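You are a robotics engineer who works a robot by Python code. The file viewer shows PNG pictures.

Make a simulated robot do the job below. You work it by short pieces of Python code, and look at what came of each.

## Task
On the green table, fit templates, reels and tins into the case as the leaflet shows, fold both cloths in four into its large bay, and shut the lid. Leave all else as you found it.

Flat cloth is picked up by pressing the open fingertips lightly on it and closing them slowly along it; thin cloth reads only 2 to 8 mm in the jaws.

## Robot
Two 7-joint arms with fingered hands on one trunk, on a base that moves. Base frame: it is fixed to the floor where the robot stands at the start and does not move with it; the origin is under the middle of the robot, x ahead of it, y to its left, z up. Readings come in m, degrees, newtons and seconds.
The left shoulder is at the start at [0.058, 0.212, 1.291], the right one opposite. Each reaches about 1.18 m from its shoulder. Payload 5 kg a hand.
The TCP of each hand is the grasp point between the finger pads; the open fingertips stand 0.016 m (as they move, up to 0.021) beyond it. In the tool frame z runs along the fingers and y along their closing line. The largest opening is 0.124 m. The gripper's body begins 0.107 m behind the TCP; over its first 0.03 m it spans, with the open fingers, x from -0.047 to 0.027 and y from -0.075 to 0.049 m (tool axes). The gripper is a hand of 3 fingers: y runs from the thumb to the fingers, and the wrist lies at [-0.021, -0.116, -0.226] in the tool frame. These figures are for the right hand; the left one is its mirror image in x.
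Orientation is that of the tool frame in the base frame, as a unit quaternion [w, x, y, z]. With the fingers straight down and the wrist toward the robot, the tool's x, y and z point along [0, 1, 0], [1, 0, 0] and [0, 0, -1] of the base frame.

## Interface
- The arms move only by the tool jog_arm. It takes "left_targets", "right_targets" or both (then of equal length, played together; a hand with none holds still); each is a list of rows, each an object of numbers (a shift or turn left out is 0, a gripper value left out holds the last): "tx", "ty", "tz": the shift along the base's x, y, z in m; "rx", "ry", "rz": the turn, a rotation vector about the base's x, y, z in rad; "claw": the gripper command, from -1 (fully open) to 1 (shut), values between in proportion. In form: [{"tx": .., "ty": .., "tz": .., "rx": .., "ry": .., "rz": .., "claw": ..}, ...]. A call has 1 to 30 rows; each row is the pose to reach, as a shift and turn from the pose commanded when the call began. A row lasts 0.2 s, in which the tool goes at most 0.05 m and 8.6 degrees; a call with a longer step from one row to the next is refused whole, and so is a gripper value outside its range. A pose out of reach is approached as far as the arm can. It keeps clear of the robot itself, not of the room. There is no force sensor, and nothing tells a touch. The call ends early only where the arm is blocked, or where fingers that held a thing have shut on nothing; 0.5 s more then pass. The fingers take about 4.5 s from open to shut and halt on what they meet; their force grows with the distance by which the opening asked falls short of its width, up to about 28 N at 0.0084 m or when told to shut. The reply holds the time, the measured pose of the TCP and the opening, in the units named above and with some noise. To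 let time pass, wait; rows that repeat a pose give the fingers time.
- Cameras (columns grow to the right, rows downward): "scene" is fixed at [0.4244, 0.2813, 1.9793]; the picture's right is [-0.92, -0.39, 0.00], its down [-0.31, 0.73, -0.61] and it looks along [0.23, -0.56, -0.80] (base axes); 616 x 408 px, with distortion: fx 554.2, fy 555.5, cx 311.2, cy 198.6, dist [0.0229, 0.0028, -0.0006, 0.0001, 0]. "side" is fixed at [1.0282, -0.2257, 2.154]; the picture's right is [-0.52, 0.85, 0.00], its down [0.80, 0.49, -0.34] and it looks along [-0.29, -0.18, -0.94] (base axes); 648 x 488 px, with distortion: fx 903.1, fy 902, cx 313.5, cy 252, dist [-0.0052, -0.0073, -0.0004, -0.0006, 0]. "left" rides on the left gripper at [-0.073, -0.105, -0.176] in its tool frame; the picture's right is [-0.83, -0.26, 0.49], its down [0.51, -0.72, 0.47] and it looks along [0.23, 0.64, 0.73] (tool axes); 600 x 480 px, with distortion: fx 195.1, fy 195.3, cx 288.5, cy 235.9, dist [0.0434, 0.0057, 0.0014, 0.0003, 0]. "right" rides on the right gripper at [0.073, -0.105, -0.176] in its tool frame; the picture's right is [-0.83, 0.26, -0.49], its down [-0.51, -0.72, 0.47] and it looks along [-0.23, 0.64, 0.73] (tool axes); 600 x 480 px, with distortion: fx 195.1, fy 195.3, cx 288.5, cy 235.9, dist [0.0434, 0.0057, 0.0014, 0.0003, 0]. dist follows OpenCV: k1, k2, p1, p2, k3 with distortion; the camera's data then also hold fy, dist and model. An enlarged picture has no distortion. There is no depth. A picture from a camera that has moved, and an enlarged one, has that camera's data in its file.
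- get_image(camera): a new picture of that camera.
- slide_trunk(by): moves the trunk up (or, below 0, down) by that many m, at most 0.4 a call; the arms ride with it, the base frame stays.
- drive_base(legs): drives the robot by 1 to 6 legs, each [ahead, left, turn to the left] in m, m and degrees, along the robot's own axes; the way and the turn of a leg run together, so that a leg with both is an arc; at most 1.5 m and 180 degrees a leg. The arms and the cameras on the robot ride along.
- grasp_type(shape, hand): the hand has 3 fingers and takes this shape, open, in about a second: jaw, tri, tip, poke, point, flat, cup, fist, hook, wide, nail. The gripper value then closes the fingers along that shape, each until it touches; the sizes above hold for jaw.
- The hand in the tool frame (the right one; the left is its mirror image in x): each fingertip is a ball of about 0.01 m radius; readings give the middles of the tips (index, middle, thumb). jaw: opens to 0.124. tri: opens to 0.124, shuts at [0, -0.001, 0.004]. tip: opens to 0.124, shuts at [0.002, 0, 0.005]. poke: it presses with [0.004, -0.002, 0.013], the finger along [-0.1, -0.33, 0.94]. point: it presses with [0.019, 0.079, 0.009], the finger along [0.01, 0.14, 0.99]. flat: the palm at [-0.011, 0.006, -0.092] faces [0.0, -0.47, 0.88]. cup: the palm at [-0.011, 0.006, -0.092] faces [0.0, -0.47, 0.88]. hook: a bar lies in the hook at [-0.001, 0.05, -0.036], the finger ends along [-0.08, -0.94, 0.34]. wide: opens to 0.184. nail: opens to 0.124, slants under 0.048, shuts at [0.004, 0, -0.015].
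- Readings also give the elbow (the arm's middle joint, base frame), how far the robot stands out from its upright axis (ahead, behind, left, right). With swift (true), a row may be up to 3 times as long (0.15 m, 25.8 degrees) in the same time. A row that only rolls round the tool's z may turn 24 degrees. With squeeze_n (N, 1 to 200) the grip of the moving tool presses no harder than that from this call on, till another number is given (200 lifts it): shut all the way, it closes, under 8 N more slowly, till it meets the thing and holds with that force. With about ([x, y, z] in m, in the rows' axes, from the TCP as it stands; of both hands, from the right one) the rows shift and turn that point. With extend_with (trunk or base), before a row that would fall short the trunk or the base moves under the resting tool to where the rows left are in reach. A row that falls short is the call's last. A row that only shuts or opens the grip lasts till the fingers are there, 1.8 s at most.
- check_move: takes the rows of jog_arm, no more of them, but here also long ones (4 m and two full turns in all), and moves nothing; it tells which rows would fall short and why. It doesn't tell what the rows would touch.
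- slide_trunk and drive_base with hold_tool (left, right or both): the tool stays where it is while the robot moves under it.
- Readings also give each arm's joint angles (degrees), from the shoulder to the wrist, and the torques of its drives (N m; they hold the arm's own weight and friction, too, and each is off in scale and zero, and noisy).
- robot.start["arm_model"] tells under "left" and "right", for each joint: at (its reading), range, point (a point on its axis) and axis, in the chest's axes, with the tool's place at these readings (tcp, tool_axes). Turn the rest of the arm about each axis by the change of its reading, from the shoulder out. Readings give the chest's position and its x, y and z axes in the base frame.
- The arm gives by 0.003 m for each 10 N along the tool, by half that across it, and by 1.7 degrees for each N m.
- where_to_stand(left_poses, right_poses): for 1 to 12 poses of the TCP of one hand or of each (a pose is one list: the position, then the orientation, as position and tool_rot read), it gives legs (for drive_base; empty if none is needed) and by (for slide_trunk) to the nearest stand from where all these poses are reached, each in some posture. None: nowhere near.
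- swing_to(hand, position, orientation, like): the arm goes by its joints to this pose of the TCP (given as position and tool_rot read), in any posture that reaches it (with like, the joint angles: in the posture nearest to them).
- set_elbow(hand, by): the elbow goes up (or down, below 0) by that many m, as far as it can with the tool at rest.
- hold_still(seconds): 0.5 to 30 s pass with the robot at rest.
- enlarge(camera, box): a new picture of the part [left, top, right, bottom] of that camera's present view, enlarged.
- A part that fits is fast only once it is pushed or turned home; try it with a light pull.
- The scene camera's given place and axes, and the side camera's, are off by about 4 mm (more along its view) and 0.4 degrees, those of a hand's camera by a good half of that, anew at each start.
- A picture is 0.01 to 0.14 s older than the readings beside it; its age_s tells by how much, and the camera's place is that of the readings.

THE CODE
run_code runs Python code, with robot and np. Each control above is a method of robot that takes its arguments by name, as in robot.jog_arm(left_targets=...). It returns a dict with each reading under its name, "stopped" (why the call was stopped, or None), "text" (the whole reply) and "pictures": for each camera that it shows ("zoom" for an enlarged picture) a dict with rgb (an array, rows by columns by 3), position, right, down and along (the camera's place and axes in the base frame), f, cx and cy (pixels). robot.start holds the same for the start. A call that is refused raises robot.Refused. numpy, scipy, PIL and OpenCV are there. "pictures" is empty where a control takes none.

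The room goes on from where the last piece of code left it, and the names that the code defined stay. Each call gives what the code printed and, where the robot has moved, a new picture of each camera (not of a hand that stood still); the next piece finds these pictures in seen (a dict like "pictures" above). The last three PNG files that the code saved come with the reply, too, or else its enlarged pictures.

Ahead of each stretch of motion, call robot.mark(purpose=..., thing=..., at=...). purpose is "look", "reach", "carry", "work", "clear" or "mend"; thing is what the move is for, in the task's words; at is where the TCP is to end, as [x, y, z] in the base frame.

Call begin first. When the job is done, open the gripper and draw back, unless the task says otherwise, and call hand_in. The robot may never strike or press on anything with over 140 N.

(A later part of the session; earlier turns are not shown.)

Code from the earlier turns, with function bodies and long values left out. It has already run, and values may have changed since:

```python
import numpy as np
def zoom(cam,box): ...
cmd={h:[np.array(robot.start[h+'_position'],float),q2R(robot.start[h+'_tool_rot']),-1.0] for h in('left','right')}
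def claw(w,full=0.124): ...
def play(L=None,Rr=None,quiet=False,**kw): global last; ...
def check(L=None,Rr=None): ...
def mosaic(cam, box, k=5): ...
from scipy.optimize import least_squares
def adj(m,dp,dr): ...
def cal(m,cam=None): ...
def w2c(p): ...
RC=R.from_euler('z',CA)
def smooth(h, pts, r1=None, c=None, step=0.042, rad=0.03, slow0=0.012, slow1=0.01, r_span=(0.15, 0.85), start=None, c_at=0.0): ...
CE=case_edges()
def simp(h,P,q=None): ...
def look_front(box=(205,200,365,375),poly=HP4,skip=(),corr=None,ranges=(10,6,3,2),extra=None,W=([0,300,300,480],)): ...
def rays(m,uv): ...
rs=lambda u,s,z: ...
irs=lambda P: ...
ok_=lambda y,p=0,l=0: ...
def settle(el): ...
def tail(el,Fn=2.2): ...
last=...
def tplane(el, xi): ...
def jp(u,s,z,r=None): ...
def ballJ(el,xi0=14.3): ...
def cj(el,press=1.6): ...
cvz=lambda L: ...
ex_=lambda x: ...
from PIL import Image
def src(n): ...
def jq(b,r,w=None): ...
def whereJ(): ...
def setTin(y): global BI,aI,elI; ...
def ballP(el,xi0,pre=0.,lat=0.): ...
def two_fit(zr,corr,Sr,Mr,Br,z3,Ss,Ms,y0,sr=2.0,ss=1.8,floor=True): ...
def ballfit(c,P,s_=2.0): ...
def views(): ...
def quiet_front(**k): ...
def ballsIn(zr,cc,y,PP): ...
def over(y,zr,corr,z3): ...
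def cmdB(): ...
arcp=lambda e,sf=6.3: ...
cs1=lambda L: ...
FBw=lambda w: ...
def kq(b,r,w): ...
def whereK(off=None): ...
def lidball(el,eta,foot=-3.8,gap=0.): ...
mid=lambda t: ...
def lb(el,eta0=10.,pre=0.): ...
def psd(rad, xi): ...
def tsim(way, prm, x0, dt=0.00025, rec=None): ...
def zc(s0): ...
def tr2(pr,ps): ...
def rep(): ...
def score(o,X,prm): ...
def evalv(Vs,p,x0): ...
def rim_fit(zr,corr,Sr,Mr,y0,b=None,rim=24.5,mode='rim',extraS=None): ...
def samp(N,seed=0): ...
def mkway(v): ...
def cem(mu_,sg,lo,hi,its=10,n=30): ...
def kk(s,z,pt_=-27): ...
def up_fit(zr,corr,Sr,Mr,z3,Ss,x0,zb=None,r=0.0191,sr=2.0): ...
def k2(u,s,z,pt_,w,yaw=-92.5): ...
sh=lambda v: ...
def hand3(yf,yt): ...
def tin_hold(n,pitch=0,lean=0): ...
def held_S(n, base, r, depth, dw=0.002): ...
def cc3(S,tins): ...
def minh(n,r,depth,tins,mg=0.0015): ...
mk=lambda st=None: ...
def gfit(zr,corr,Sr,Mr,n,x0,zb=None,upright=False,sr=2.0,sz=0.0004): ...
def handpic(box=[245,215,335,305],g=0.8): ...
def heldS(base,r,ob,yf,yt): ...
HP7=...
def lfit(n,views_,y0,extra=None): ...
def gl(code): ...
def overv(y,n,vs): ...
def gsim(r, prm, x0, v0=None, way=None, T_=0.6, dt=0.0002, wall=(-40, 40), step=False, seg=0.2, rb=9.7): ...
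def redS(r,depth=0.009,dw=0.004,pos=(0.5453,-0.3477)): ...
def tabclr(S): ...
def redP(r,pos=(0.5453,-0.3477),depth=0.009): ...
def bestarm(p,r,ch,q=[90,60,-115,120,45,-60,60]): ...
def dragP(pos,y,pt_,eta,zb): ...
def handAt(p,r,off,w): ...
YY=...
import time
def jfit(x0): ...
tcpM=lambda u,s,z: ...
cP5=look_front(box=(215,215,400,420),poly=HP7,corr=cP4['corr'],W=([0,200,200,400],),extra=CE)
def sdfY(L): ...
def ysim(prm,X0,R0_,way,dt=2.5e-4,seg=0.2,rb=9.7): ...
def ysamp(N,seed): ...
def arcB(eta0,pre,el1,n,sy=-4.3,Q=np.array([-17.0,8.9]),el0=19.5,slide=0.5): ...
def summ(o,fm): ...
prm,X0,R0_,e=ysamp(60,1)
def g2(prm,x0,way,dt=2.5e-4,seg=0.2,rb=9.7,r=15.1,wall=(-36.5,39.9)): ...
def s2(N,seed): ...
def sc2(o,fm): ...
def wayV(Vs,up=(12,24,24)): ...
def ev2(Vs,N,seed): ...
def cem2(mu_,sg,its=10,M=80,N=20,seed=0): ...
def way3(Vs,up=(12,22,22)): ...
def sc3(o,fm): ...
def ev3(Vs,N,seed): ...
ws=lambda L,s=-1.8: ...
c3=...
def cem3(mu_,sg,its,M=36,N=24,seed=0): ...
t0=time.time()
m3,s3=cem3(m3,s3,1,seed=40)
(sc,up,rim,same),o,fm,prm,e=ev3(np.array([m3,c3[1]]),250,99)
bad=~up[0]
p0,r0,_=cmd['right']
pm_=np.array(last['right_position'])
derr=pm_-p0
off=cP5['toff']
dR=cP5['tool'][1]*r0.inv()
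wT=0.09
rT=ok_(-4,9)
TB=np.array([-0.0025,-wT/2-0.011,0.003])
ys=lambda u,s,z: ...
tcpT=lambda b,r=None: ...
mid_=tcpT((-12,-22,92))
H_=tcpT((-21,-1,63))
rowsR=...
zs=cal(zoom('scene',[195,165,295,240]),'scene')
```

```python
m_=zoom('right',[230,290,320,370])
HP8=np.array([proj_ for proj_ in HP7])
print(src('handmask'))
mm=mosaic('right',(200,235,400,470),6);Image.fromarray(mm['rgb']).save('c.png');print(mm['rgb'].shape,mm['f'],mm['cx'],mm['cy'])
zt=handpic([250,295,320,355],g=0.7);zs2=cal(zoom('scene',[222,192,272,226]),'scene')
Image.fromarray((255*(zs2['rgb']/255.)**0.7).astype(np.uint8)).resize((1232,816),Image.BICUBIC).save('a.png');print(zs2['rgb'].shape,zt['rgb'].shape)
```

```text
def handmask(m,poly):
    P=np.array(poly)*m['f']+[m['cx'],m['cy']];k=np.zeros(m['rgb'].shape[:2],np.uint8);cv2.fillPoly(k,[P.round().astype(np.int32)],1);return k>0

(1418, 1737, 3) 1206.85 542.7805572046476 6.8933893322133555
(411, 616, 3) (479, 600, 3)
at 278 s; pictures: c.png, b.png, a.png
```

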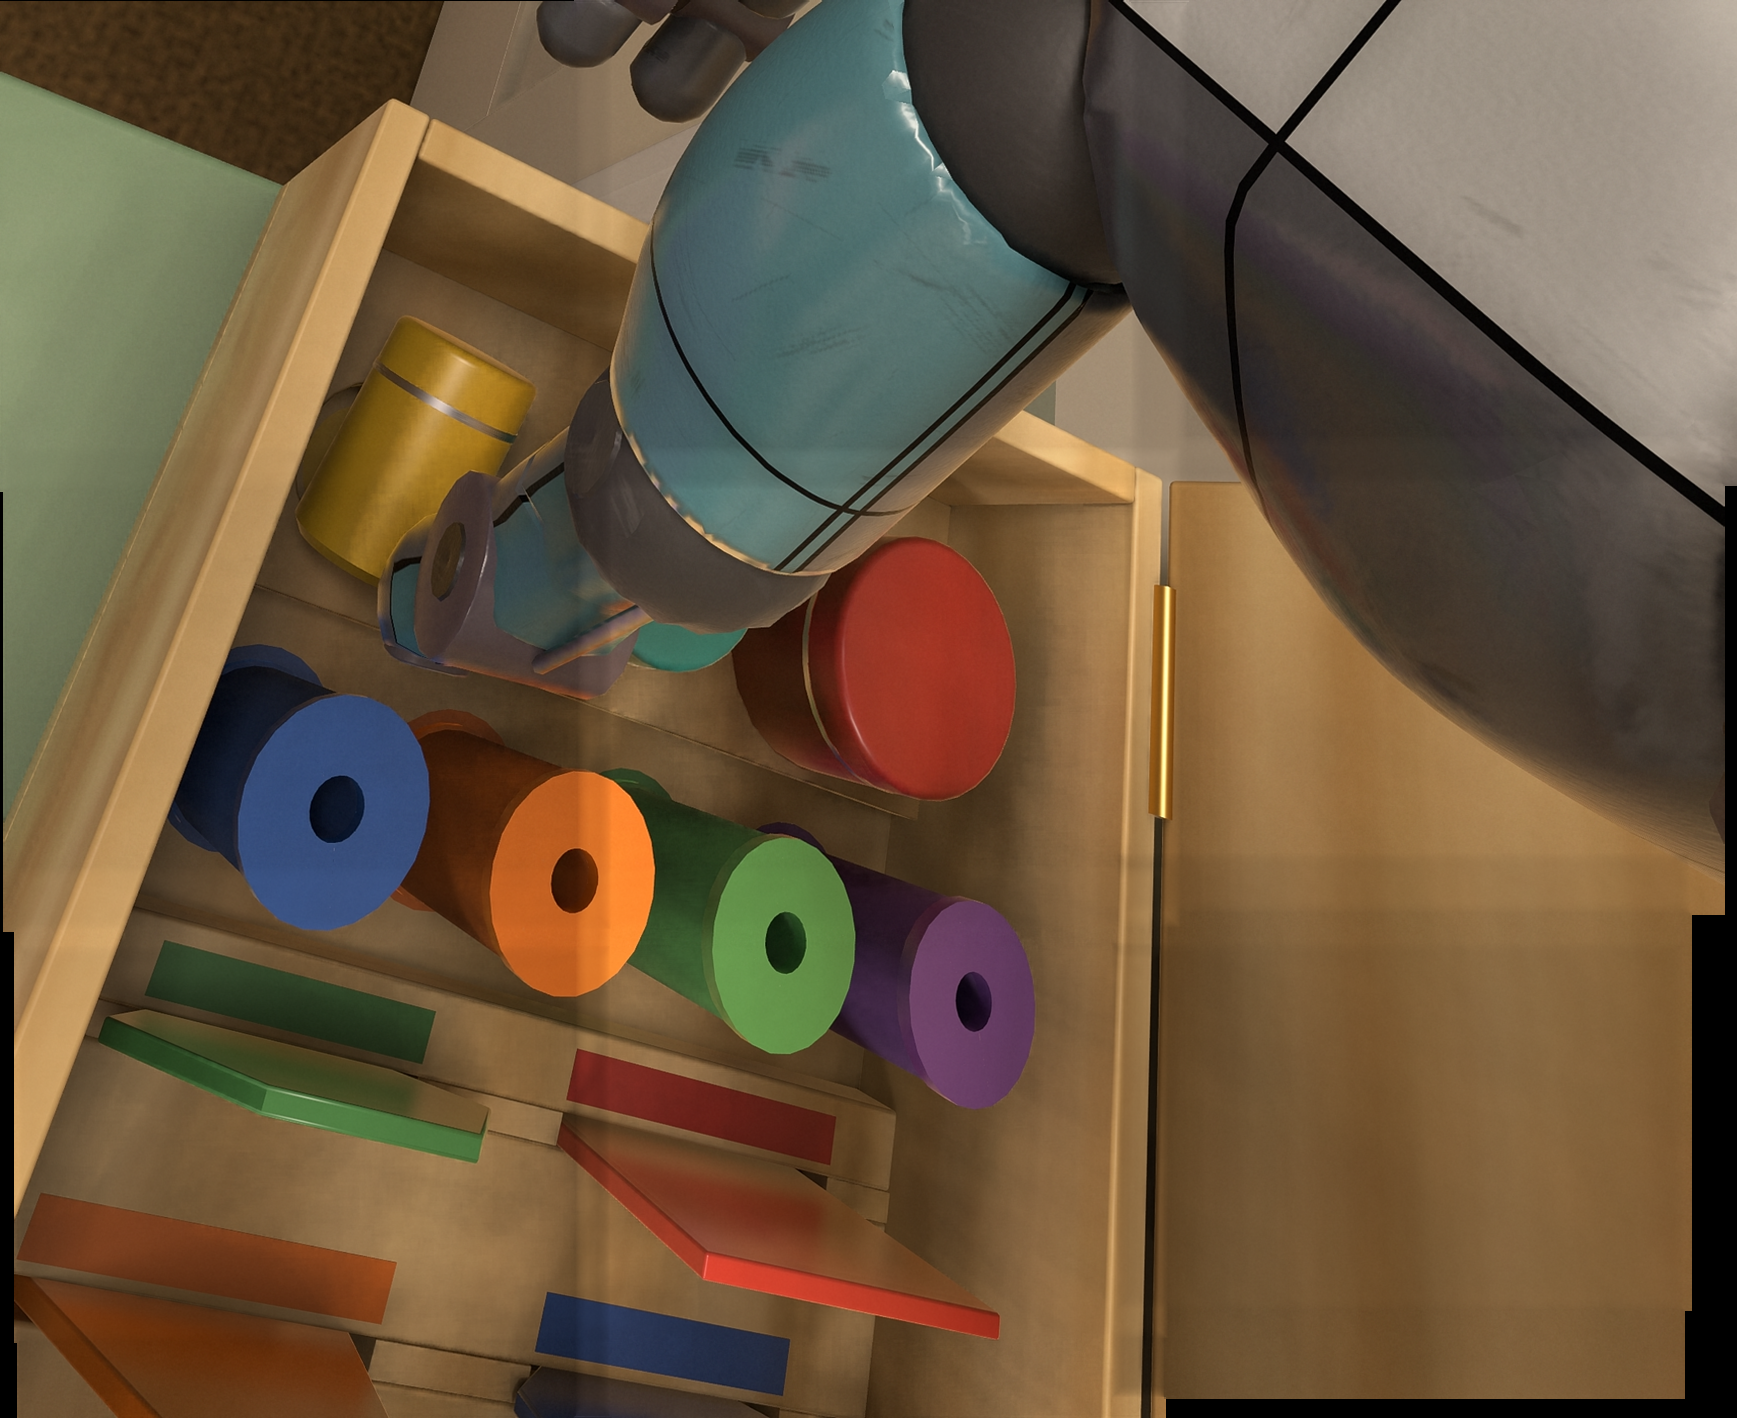

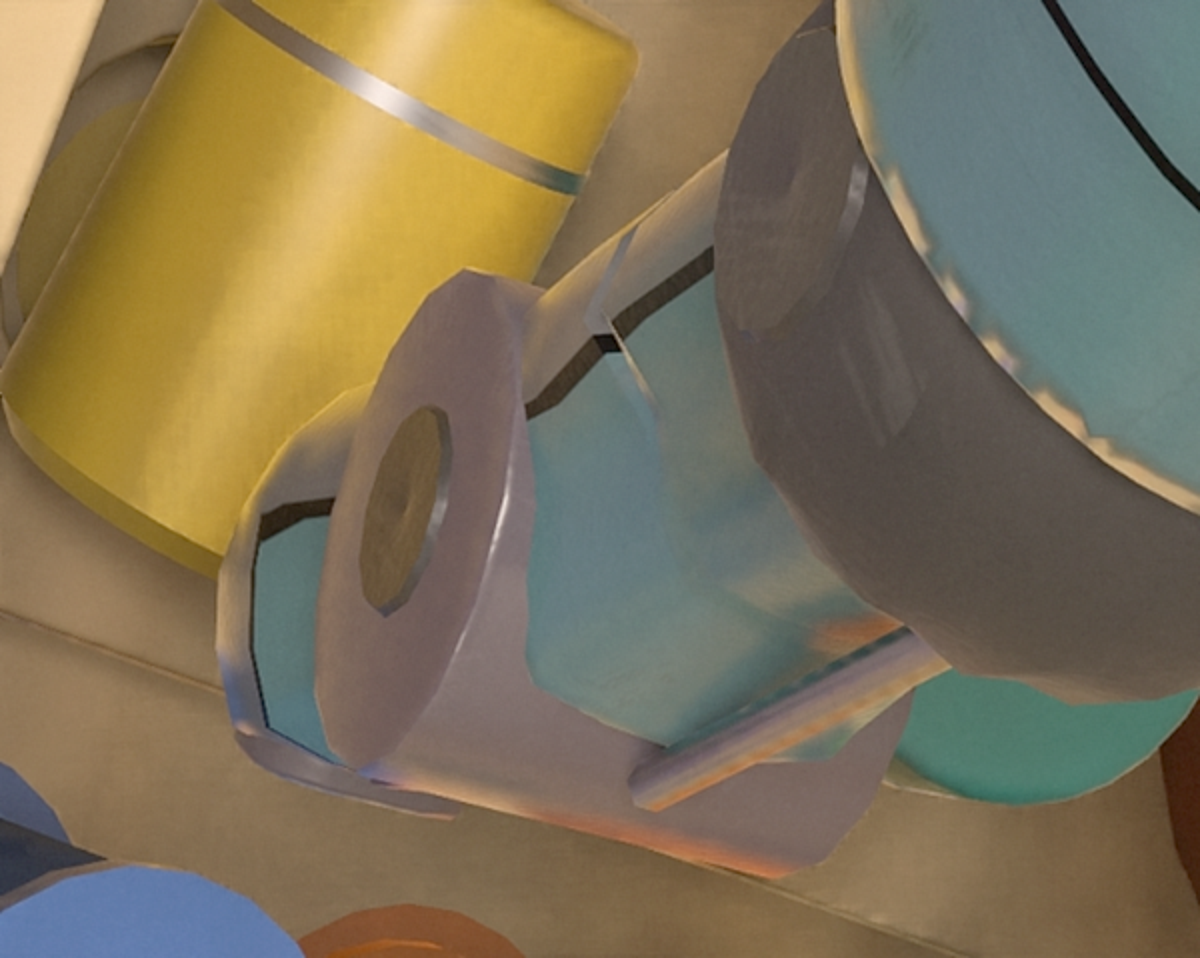

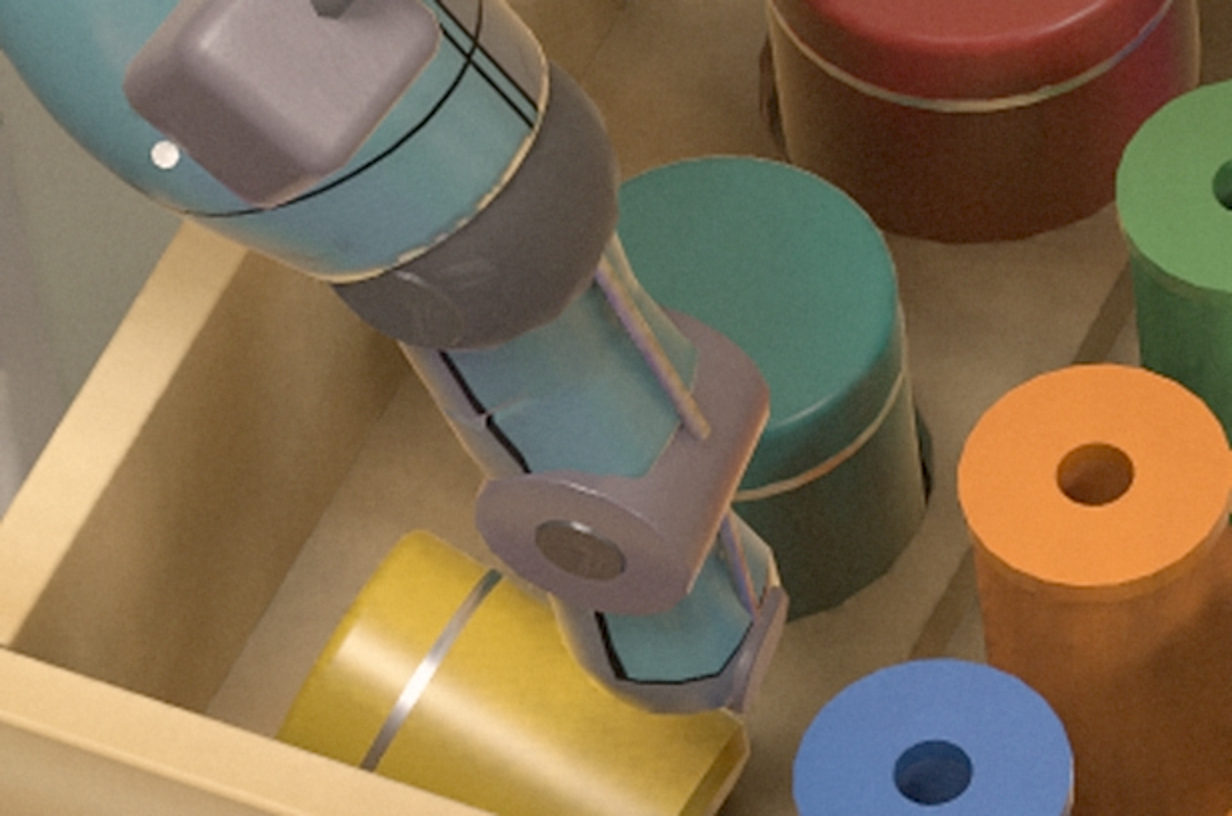

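```python
px=np.array([(500,-50),(520,80),(620,140),(635,230),(595,370),(545,430),(450,455),(375,560),(365,660),(450,690),(600,715),(660,650),(780,645),(850,580),(1130,330),(1260,560),(1450,740),(1800,930),(1800,-50)],float)
HP8=(px-[mm['cx'],mm['cy']])/mm['f']
cT=look_front(box=(200,235,400,470),poly=HP8,corr=cP5['corr'],W=([0,190,200,480],),extra=CE)
ct=adj(zt,*cT['corr']);yr=lambda P:irs(P)-[0,110.7,0]
hv=lambda L:(np.array(L,float)+0.5)/2-0.5;sv=lambda L:(np.array(L,float)+0.5)/[2,816/411]-0.5
def tri3(a,b):
    A=np.zeros((3,3));B=np.zeros(3);Ls=[]
    for c,p in((ct,hv([a])),(zs2,sv([b]))):
        d=rays(c,p)[0];d/=np.linalg.norm(d);M=np.eye(3)-np.outer(d,d);A+=M;B+=M@np.array(c['position']);Ls.append((M,np.array(c['position'])))
    X=np.linalg.solve(A,B);return yr(w2c(X)).round(1),round(1e3*np.linalg.norm(Ls[0][0]@(X-Ls[0][1])),2)
print('IP cap',tri3((402,510),(580,550)));print('shell corner',tri3((604,343),(483,420)));print('shell tip corner',tri3((258,535),(620,680)),tri3((265,728),(718,677)),'tendon end',tri3((642,790),(703,435)))
Hs=[(330,405),(285,440),(245,505),(220,580),(217,660),(228,715)];Ss=[(560,620),(575,655),(600,688),(650,712),(700,712)]
def fb(v):
    X=RC.apply(ys(*v[:3]));o=[]
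    for c,P in((ct,hv(Hs)),(zs2,sv(Ss))):
        D=rays(c,P);D/=np.linalg.norm(D,axis=1)[:,None];o.append(np.linalg.norm(np.cross(D,X-np.array(c['position'])),axis=1)*1e3-v[3])
    return np.concatenate(o)
s=least_squares(fb,[-21,-1,63,11]);print(s.x.round(1),s.fun.round(2))
pt,rt=cT['tool'];print('by reading',yr(w2c(pt+rt.apply(last['right_fingertips'][2]))).round(1),'fit in tool',rt.inv().apply(RC.apply(ys(*s.x[:3]))-pt).round(4))
for r_ in(10.5,11.5): s=least_squares(lambda v:fb(np.r_[v,r_]),[-21,-1,63]);print(r_,s.x.round(1),s.fun.std().round(2))
```

```text
edges 555/1034 rms 0.52 px
flowers 16 corr [ 0.0012 -0.0041 -0.0029] [-0.32  0.35  0.26] sd [0.0001 0.0001 0.0001] toff [ 0.0005 -0.0048 -0.0029]
IP cap (array([-19.3,  12.3,  88.2]), np.float64(0.14))
shell corner (array([-12.1,  14.3, 109.4]), np.float64(0.35))
shell tip corner (array([-20.4,  10.2,  63.6]), np.float64(0.4)) (array([-29.2,   6.2,  63.3]), np.float64(0.26)) tendon end (array([-27.7,   0. ,  96.2]), np.float64(0.11))
[-20.9  -2.3  62.5  12.6] [-0.08  0.05 -0.15 -0.08  0.01  0.11  0.01 -0.05  0.23  0.11 -0.15]
by reading [-19.    0.5  61.5] fit in tool [-0.003  -0.0572  0.0038]
10.5 [-20.9   0.4  62.7] 0.32
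11.5 [-20.9  -0.9  62.6] 0.18
at 278 s; pictures: 1033_zoom.png, 1034_zoom.png, 1035_zoom.png
```

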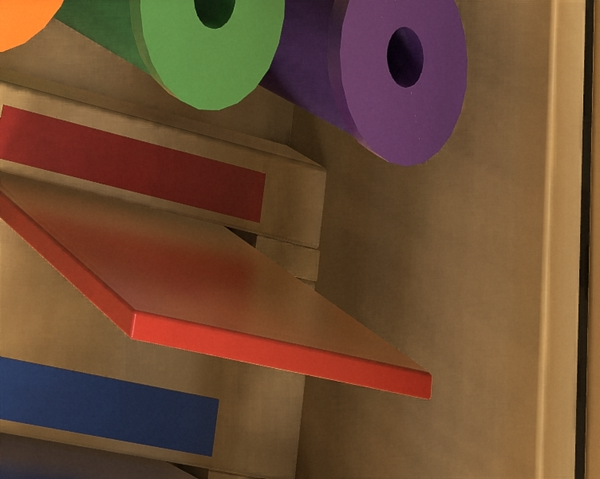

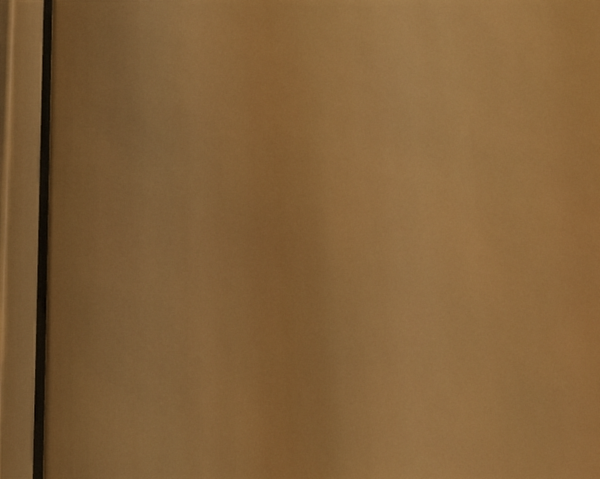

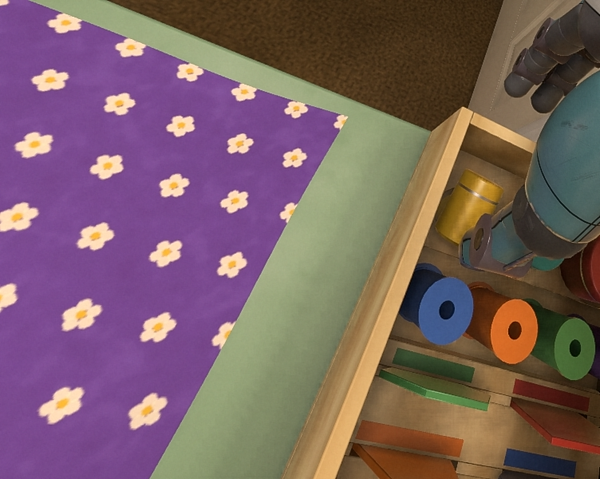

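```python
def ev3(Vs,N,seed,seg=0.2):
    prm,X0,R0_,e=ysamp(N,seed);g=np.random.default_rng(seed+999);prm['muw']=np.minimum(prm['muw'],0.36);prm['muf']=np.maximum(g.uniform(0.3,0.9,N),prm['muw'])
    Cc=np.zeros((N,3,3));Cc[:,0,0]=g.uniform(0.3,1.2,N);Cc[:,1,1]=g.uniform(0.3,0.8,N);Cc[:,2,2]=g.uniform(0.35,0.7,N);prm['KB']=np.linalg.inv(Cc);prm['rb']=g.uniform(10.5,11.5,N)
    M=len(Vs);P={k:(np.concatenate([v]*M) if isinstance(v,np.ndarray) else v) for k,v in prm.items()};W=way3(Vs,(13,22));W[...,0]=np.maximum(W[...,0],-23.8)
    way=(W[:,None]+e[None,:,None]).reshape(M*N,-1,3).transpose(1,0,2).copy();way[...,0]=np.maximum(way[...,0],-25)
    o,fm,_=ysim(P,np.concatenate([X0]*M),np.concatenate([R0_]*M),way,seg=seg,rb=P['rb']);return [a.reshape(M,N) for a in sc3(o,fm)],o.reshape(len(o),M,N,-1),fm.reshape(M,N),prm,e
b3=m3.reshape(-1,3)
cs_=np.array([(b3+np.array([[-0.4,0,1.3],[-0.4,0,1.3],[-0.6,0,1.2],[-0.9,0,1.2],[-1.2,0,1.2],[-1.3,0,1.2],[-1.3,0,1.5],[0,0,1],[0,0,0]])+np.array([[0,0,0],[0,0,0],[0,0,0],[-.5,0,.3],[-1,0,.5],[-1,0,.5],[-.5,0,.5],[0,0,0],[0,0,0]])*k).ravel() for k in(0,1,2)])
t0=time.time();(sc,up,rim,same),o,fm,prm,e=ev3(cs_,160,5);print(time.time()-t0)
for i in range(len(cs_)): print(sc[i].mean().round(2),up[i].mean().round(2),rim[i].mean().round(2),same[i].mean().round(2),np.percentile(fm[i],[50,95]).round(1))
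```

```text
58.728262424468994
0.98 0.98 0.01 0.01 [4.1 7.1]
0.99 0.99 0.0 0.01 [3.5 5.9]
0.98 0.98 0.01 0.02 [3.  5.7]
at 278 s; pictures: none, as the robot has not moved
```

```python
b3=cs_[1].reshape(-1,3);print(b3.round(1).tolist())
cs2=np.array([(b3+d).ravel() for d in([0,0,0],[0,1.2,0],[0,-1.2,0],[0,0,-1.5],[0,0,1.5],[1.5,0,0])])
t0=time.time();(sc,up,rim,same),o,fm,prm,e=ev3(cs2,80,6,seg=0.4);print(time.time()-t0)
for i in range(len(cs2)): print(sc[i].mean().round(2),up[i].mean().round(2),rim[i].mean().round(2),same[i].mean().round(2),np.percentile(fm[i],[50,95]).round(1))
print(np.percentile(o[:,0,:,3],[5,50,95],axis=1).round(0));print(np.percentile(o[:,0,:,5],[5,50,95],axis=1).round(1))
```

```text
[[-22.8, -1.0, 43.8], [-23.4, -1.1, 39.0], [-21.5, -1.3, 36.6], [-18.3, -1.1, 34.7], [-17.1, -0.6, 31.4], [-17.8, -0.9, 26.5], [-20.3, -1.2, 22.4], [-23.9, -1.2, 25.7], [-24.8, -1.8, 35.9]]
124.80132412910461
0.97 0.96 0.01 0.02 [3.8 7. ]
0.98 0.98 0.01 0.01 [4.1 7.3]
0.97 0.96 0.02 0.01 [3.6 6.5]
0.92 0.92 0.01 0.06 [4.3 8.6]
0.88 0.86 0.04 0.1 [3.8 9. ]
0.89 0.84 0.14 0.02 [ 5.4 10.3]
[[19. 19. 22. 39. 53. 66. 75. 81. 88. 90.]
 [19. 20. 32. 45. 58. 71. 82. 88. 90. 90.]
 [20. 30. 38. 49. 62. 74. 90. 90. 90. 90.]]
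[[0.  0.4 0.2 0.5 0.7 0.1 0.  0.  0.  0. ]
 [0.  2.3 0.8 1.2 2.4 1.6 0.1 0.1 0.  0. ]
 [1.4 4.9 6.3 3.2 4.7 3.8 0.1 0.1 0.  0. ]]
at 278 s; pictures: none, as the robot has not moved
```

```python
p0,r0,c0=cmd['right'];bN=np.array([-20.9,-0.7,62.6]);TBt=rt.inv().apply(RC.apply(ys(*bN))-pt)
tg=lambda b:sh(np.array(b)-bN)
robot.mark(purpose='mend',thing='yellow tin',at=[float(x) for x in tg((-22.6,-0.8,46))])
res=play(None,[[tg(b),r0,c0] for b in((-21.6,-0.7,56),(-22.4,-0.8,50),(-22.6,-0.8,46))])
print(last['right_fingertips'])
zoom('right',[245,215,335,305])
cT2=look_front(box=(200,235,400,470),poly=HP8,corr=cT['corr'],W=([0,190,200,480],),extra=CE)
pt,rt=cT2['tool'];print('ball',yr(w2c(pt+rt.apply(TBt))).round(1))
zt=handpic([245,290,315,350],g=0.7);zs2=cal(zoom('scene',[222,198,272,232]),'scene')
Image.fromarray((255*(zs2['rgb']/255.)**0.7).astype(np.uint8)).resize((1232,816),Image.BICUBIC).save('a.png');tq0=np.array(last['right_joint torques'])
```

```text
right pos [ 0.9188 -0.3856  0.8491] err [ 0.0004 -0.0001 -0.0022] rot err [-0.2 -0.3 -0.1] open 0.0934 elbow [0.439, -0.321, 1.266] q [84.4, 48.0, -103.1, 42.8, 103.6, -37.3, -4.6]
t 278.6 stopped None
[[0.0076, 0.0547, 0.0045], [-0.0147, 0.0551, 0.0041], [-0.0001, -0.0554, 0.0045]]
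 edges 472/1020 rms 0.56 px
flowers 15 corr [ 0.0012 -0.0039 -0.0027] [-0.33  0.33  0.26] sd [0.0001 0.0001 0.0001] toff [ 0.0004 -0.0047 -0.0027]
ball [-22.6   0.6  46. ]
at 279 s; pictures: scene, right, side, b.png, a.png
```

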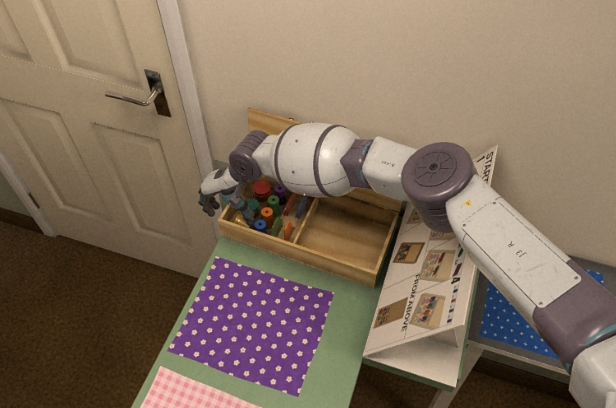

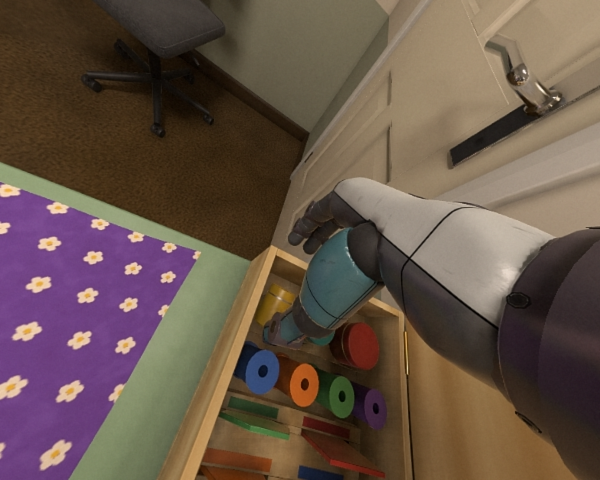

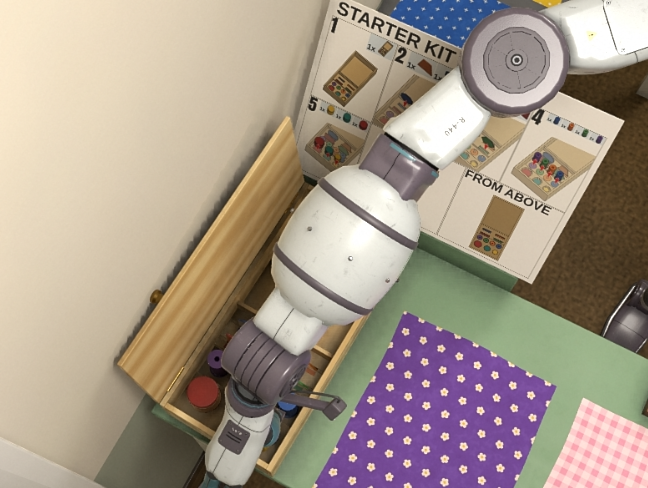

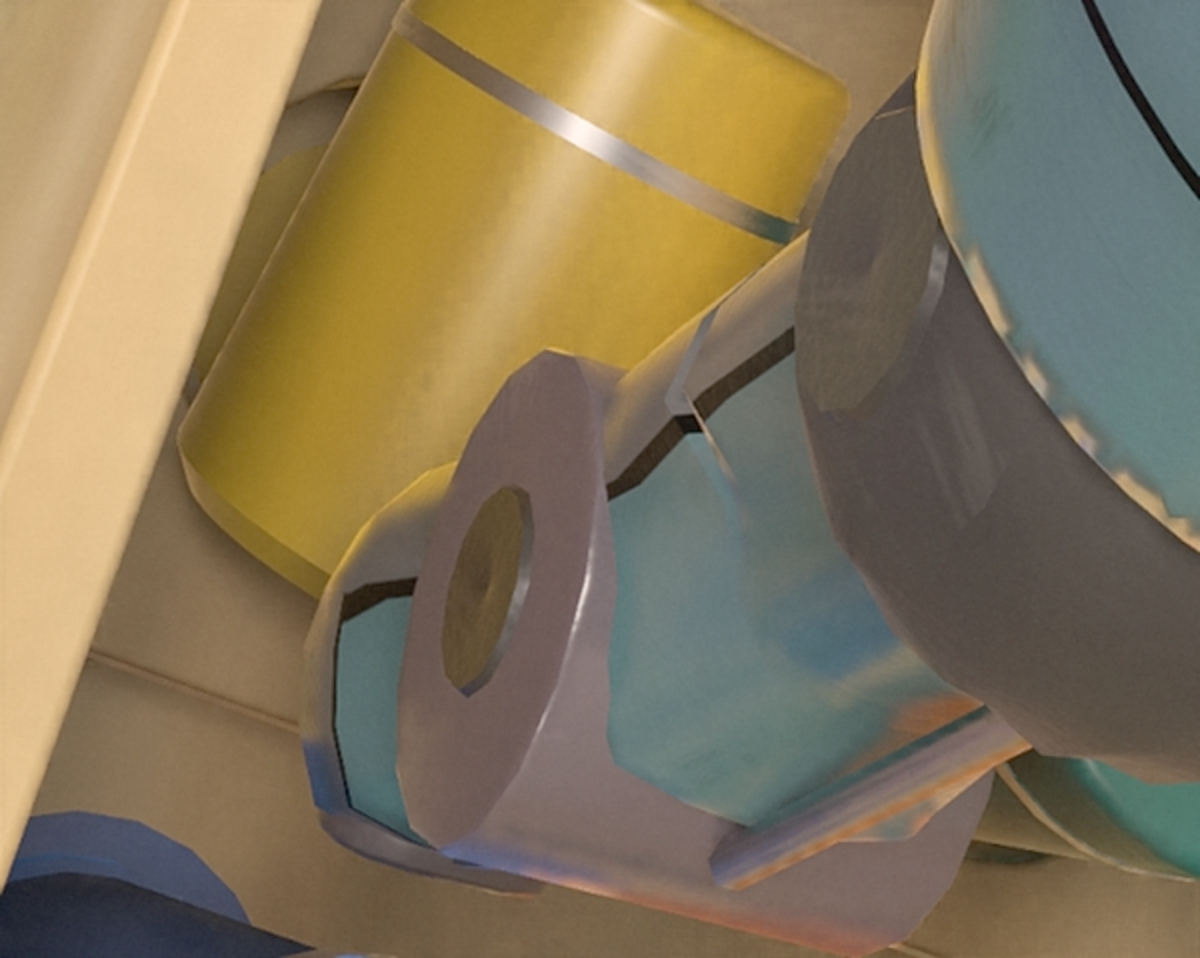

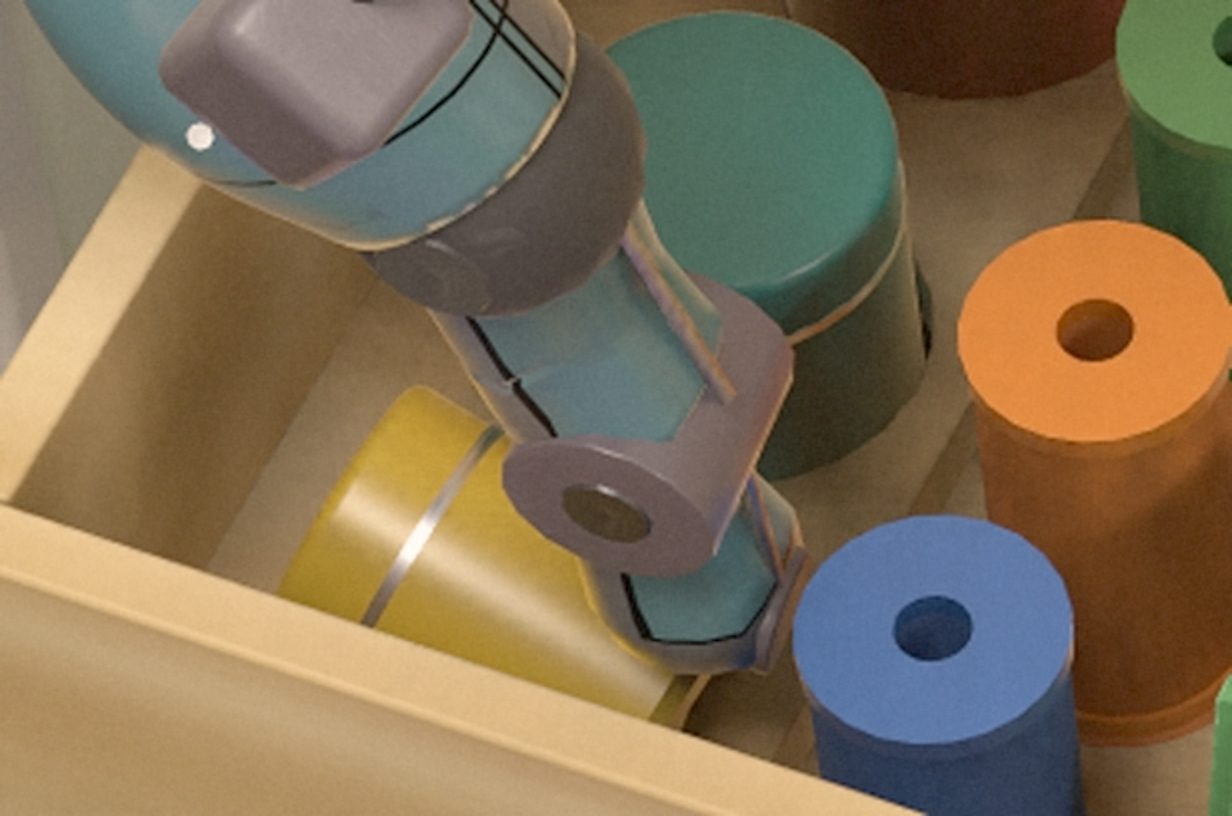

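```python
ct=adj(zt,*cT2['corr'])
Sh=[(400,8),(345,115),(290,220),(235,325),(180,435),(190,490),(240,545),(300,585),(848,100),(832,160),(805,220),(760,32)]
Mh=[(405,25),(480,78),(570,128),(660,178),(740,215),(785,232)]
Sc=[(412,387),(385,415),(340,480),(300,555),(450,400),(485,422)];Mc=[(493,435),(450,495),(412,550),(372,615)]
zs3=dict(zs2);Sc_=(np.array(Sc)*[1,822/816]).tolist();Mc_=(np.array(Mc)*[1,822/816]).tolist()
Y2=lfit('yellow',[(ct,Sh,Mh,None,2.0),(zs2,Sc_,Mc_,None,2.0)],YY)
print(np.c_[X0[:0]] if False else '', 'sim base',(ysamp(200,1)[1]-21*ysamp(200,1)[2][:,:,2]).mean(0).round(1))
```

```text
centre [ 3.2 -3.5 20.1] base [-16.6  -2.3  13.1] az(case),el [-3.6 19.6] rms 1.07
   base lowest [-12.2  -2.2   1. ] highest [-20.9  -2.3  25.1]
   chamfer lowest [-8.7 -2.4 -0.1] highest [-18.8  -2.5  28.3]
   lid lowest [26.9 -4.6 13.2] highest [17.1 -4.7 40.5]
 sim base [-16.3  -1.4  13.4]
at 279 s; pictures: none, as the robot has not moved
```

```python
p0,r0,c0=cmd['right'];bN=np.array([-22.6,0.4,46.0]);tg=lambda b:sh(np.array(b)-bN)
Wp=b3+[-0.3,-0.4,-0.5];Wp[:,0]=np.maximum(Wp[:,0],-23.8);Wp=np.vstack([Wp,[-23.6,-1.8,47],[-22.5,-1.8,60]])
pts=[Wp[0]]
for i,(a,b) in enumerate(zip(Wp[:-1],Wp[1:])):
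    pts+=[(a+b)/2,b] if i<8 else [b]
print(len(pts))
robot.mark(purpose='mend',thing='yellow tin',at=[float(x) for x in tg(Wp[6])])
res=play(None,[[tg(b),r0,c0] for b in pts])
zoom('right',[245,215,335,305])
zt=handpic([235,275,325,365],g=0.7);zs2=cal(zoom('scene',[215,180,295,235]),'scene')
Image.fromarray((255*(zs2['rgb']/255.)**0.7).astype(np.uint8)).resize((1232,816),Image.BICUBIC).save('a.png')
```

```text
19
right pos [ 0.9179 -0.3877  0.8632] err [-0.0006  0.     -0.0021] rot err [-0.3 -0.3 -0.1] open 0.0906 elbow [0.436, -0.327, 1.276] q [85.8, 49.0, -104.0, 44.4, 103.2, -37.9, -3.7]
t 283.6 stopped None
at 284 s; pictures: scene, right, side, b.png, a.png
```

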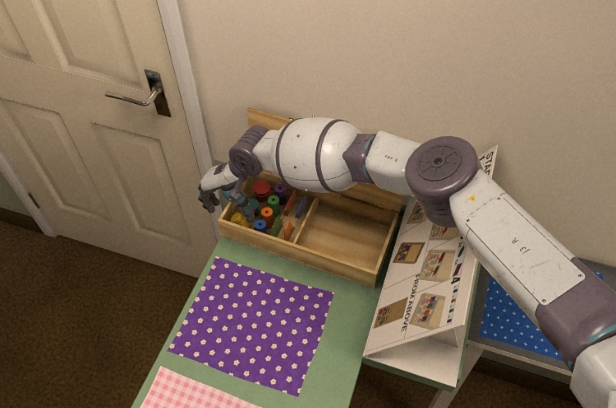

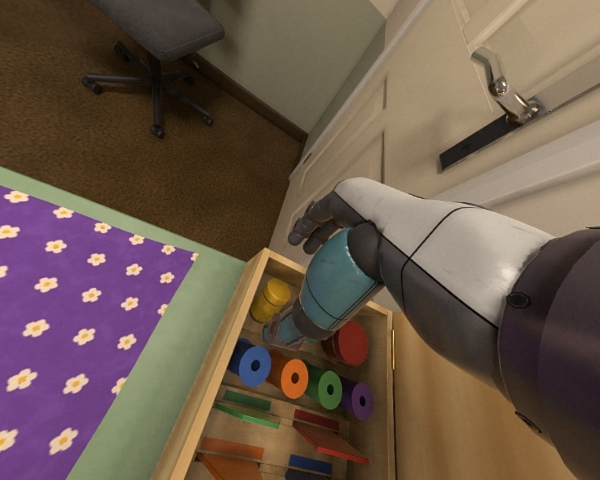

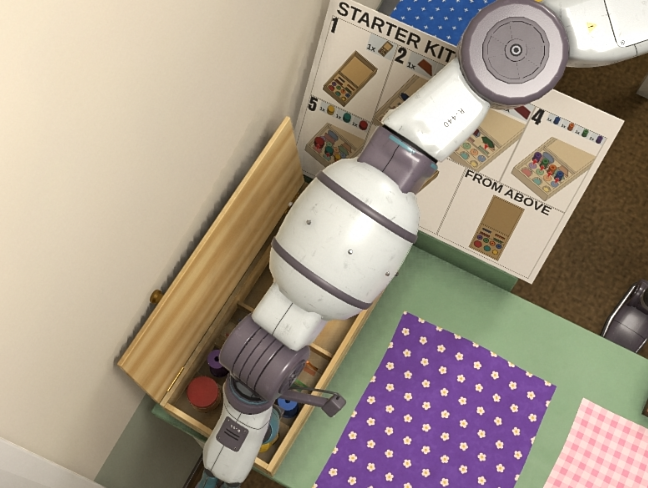

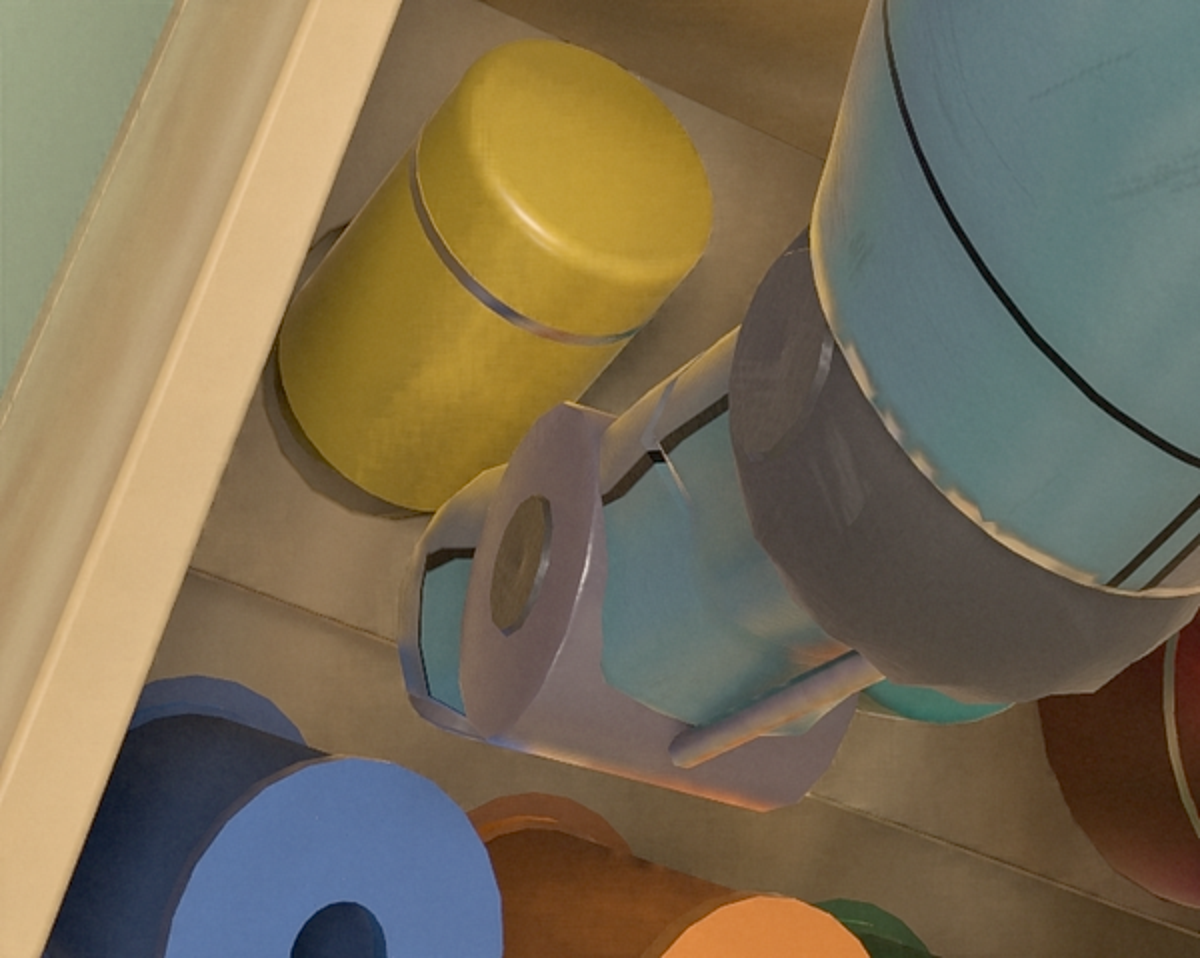

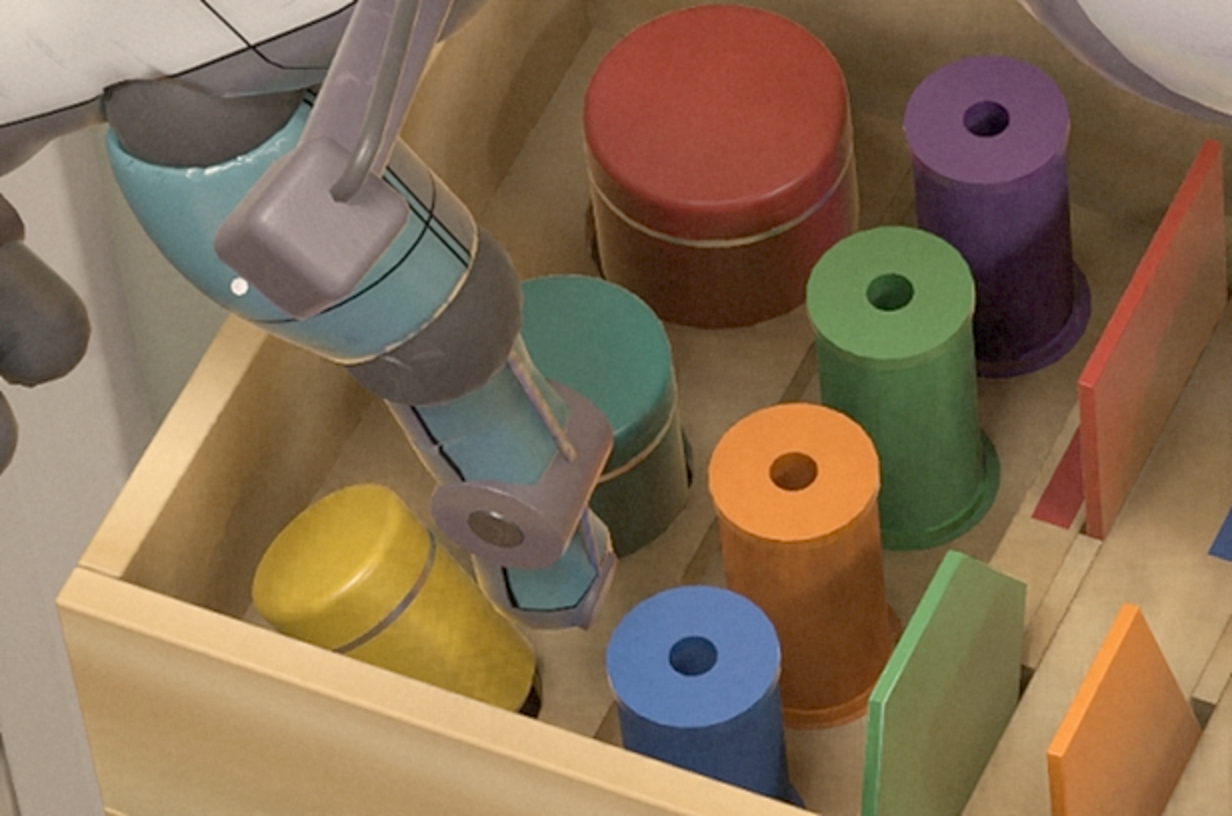

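```python
cT3=look_front(box=(200,235,400,470),poly=HP8,corr=cT2['corr'],W=([0,190,200,480],),extra=CE)
ct=adj(zt,*cT3['corr']);pt,rt=cT3['tool'];print('ball',yr(w2c(pt+rt.apply(TBt+[0,0.0014,0]))).round(1),last['right_fingertips'],zs2['rgb'].shape)
Sh=[(540,40),(490,53),(462,80),(430,125),(390,175),(340,238),(297,295),(281,345),(288,400),(322,455),(375,495),(425,510),(590,388),(640,330),(695,265),(712,210),(698,155),(660,100),(600,55)]
Mh=[(413,160),(419,205),(445,255),(490,300),(540,330),(590,341),(630,336)]
k_=zs2['rgb'].shape[0]*2/816
Sc=np.array([(375,485),(330,492),(285,525),(257,565),(254,600),(400,503),(440,545),(500,612),(533,660),(533,690)])*[1,k_];Mc=np.array([(432,540),(429,570),(408,602),(375,630),(342,648)])*[1,k_]
Y3=lfit('yellow',[(ct,Sh,Mh,None,2.0),(zs2,Sc.tolist(),Mc.tolist(),None,2.0)],np.r_[ys(13,0,22),0,0.9])
overv(Y3,'yellow',[(ct,2.0),(zs2,2.0)])
```

```text
edges 546/1034 rms 0.53 px
flowers 16 corr [ 0.0011 -0.004  -0.0027] [-0.32  0.31  0.26] sd [0.0001 0.0001 0.0001] toff [ 0.0004 -0.0047 -0.0026]
ball [-22.2  -1.6  59.9] [[0.0076, 0.0547, 0.0045], [-0.0147, 0.0551, 0.0041], [-0.0001, -0.0554, 0.0045]] (411, 616, 3)
centre [ 8.8 -1.7 23.7] base [-2.6 -1.7  6. ] az(case),el [-0.  57.1] rms 0.77
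   base lowest [ 8.1 -2.2 -0.9] highest [-13.3  -1.2  13. ]
   chamfer lowest [11.7 -2.3  0.4] highest [-13.6  -1.1  16.8]
   lid lowest [31.8 -2.3 32.6] highest [ 7.5 -1.1 48.3]
at 284 s; pictures: b.png, a.png
```

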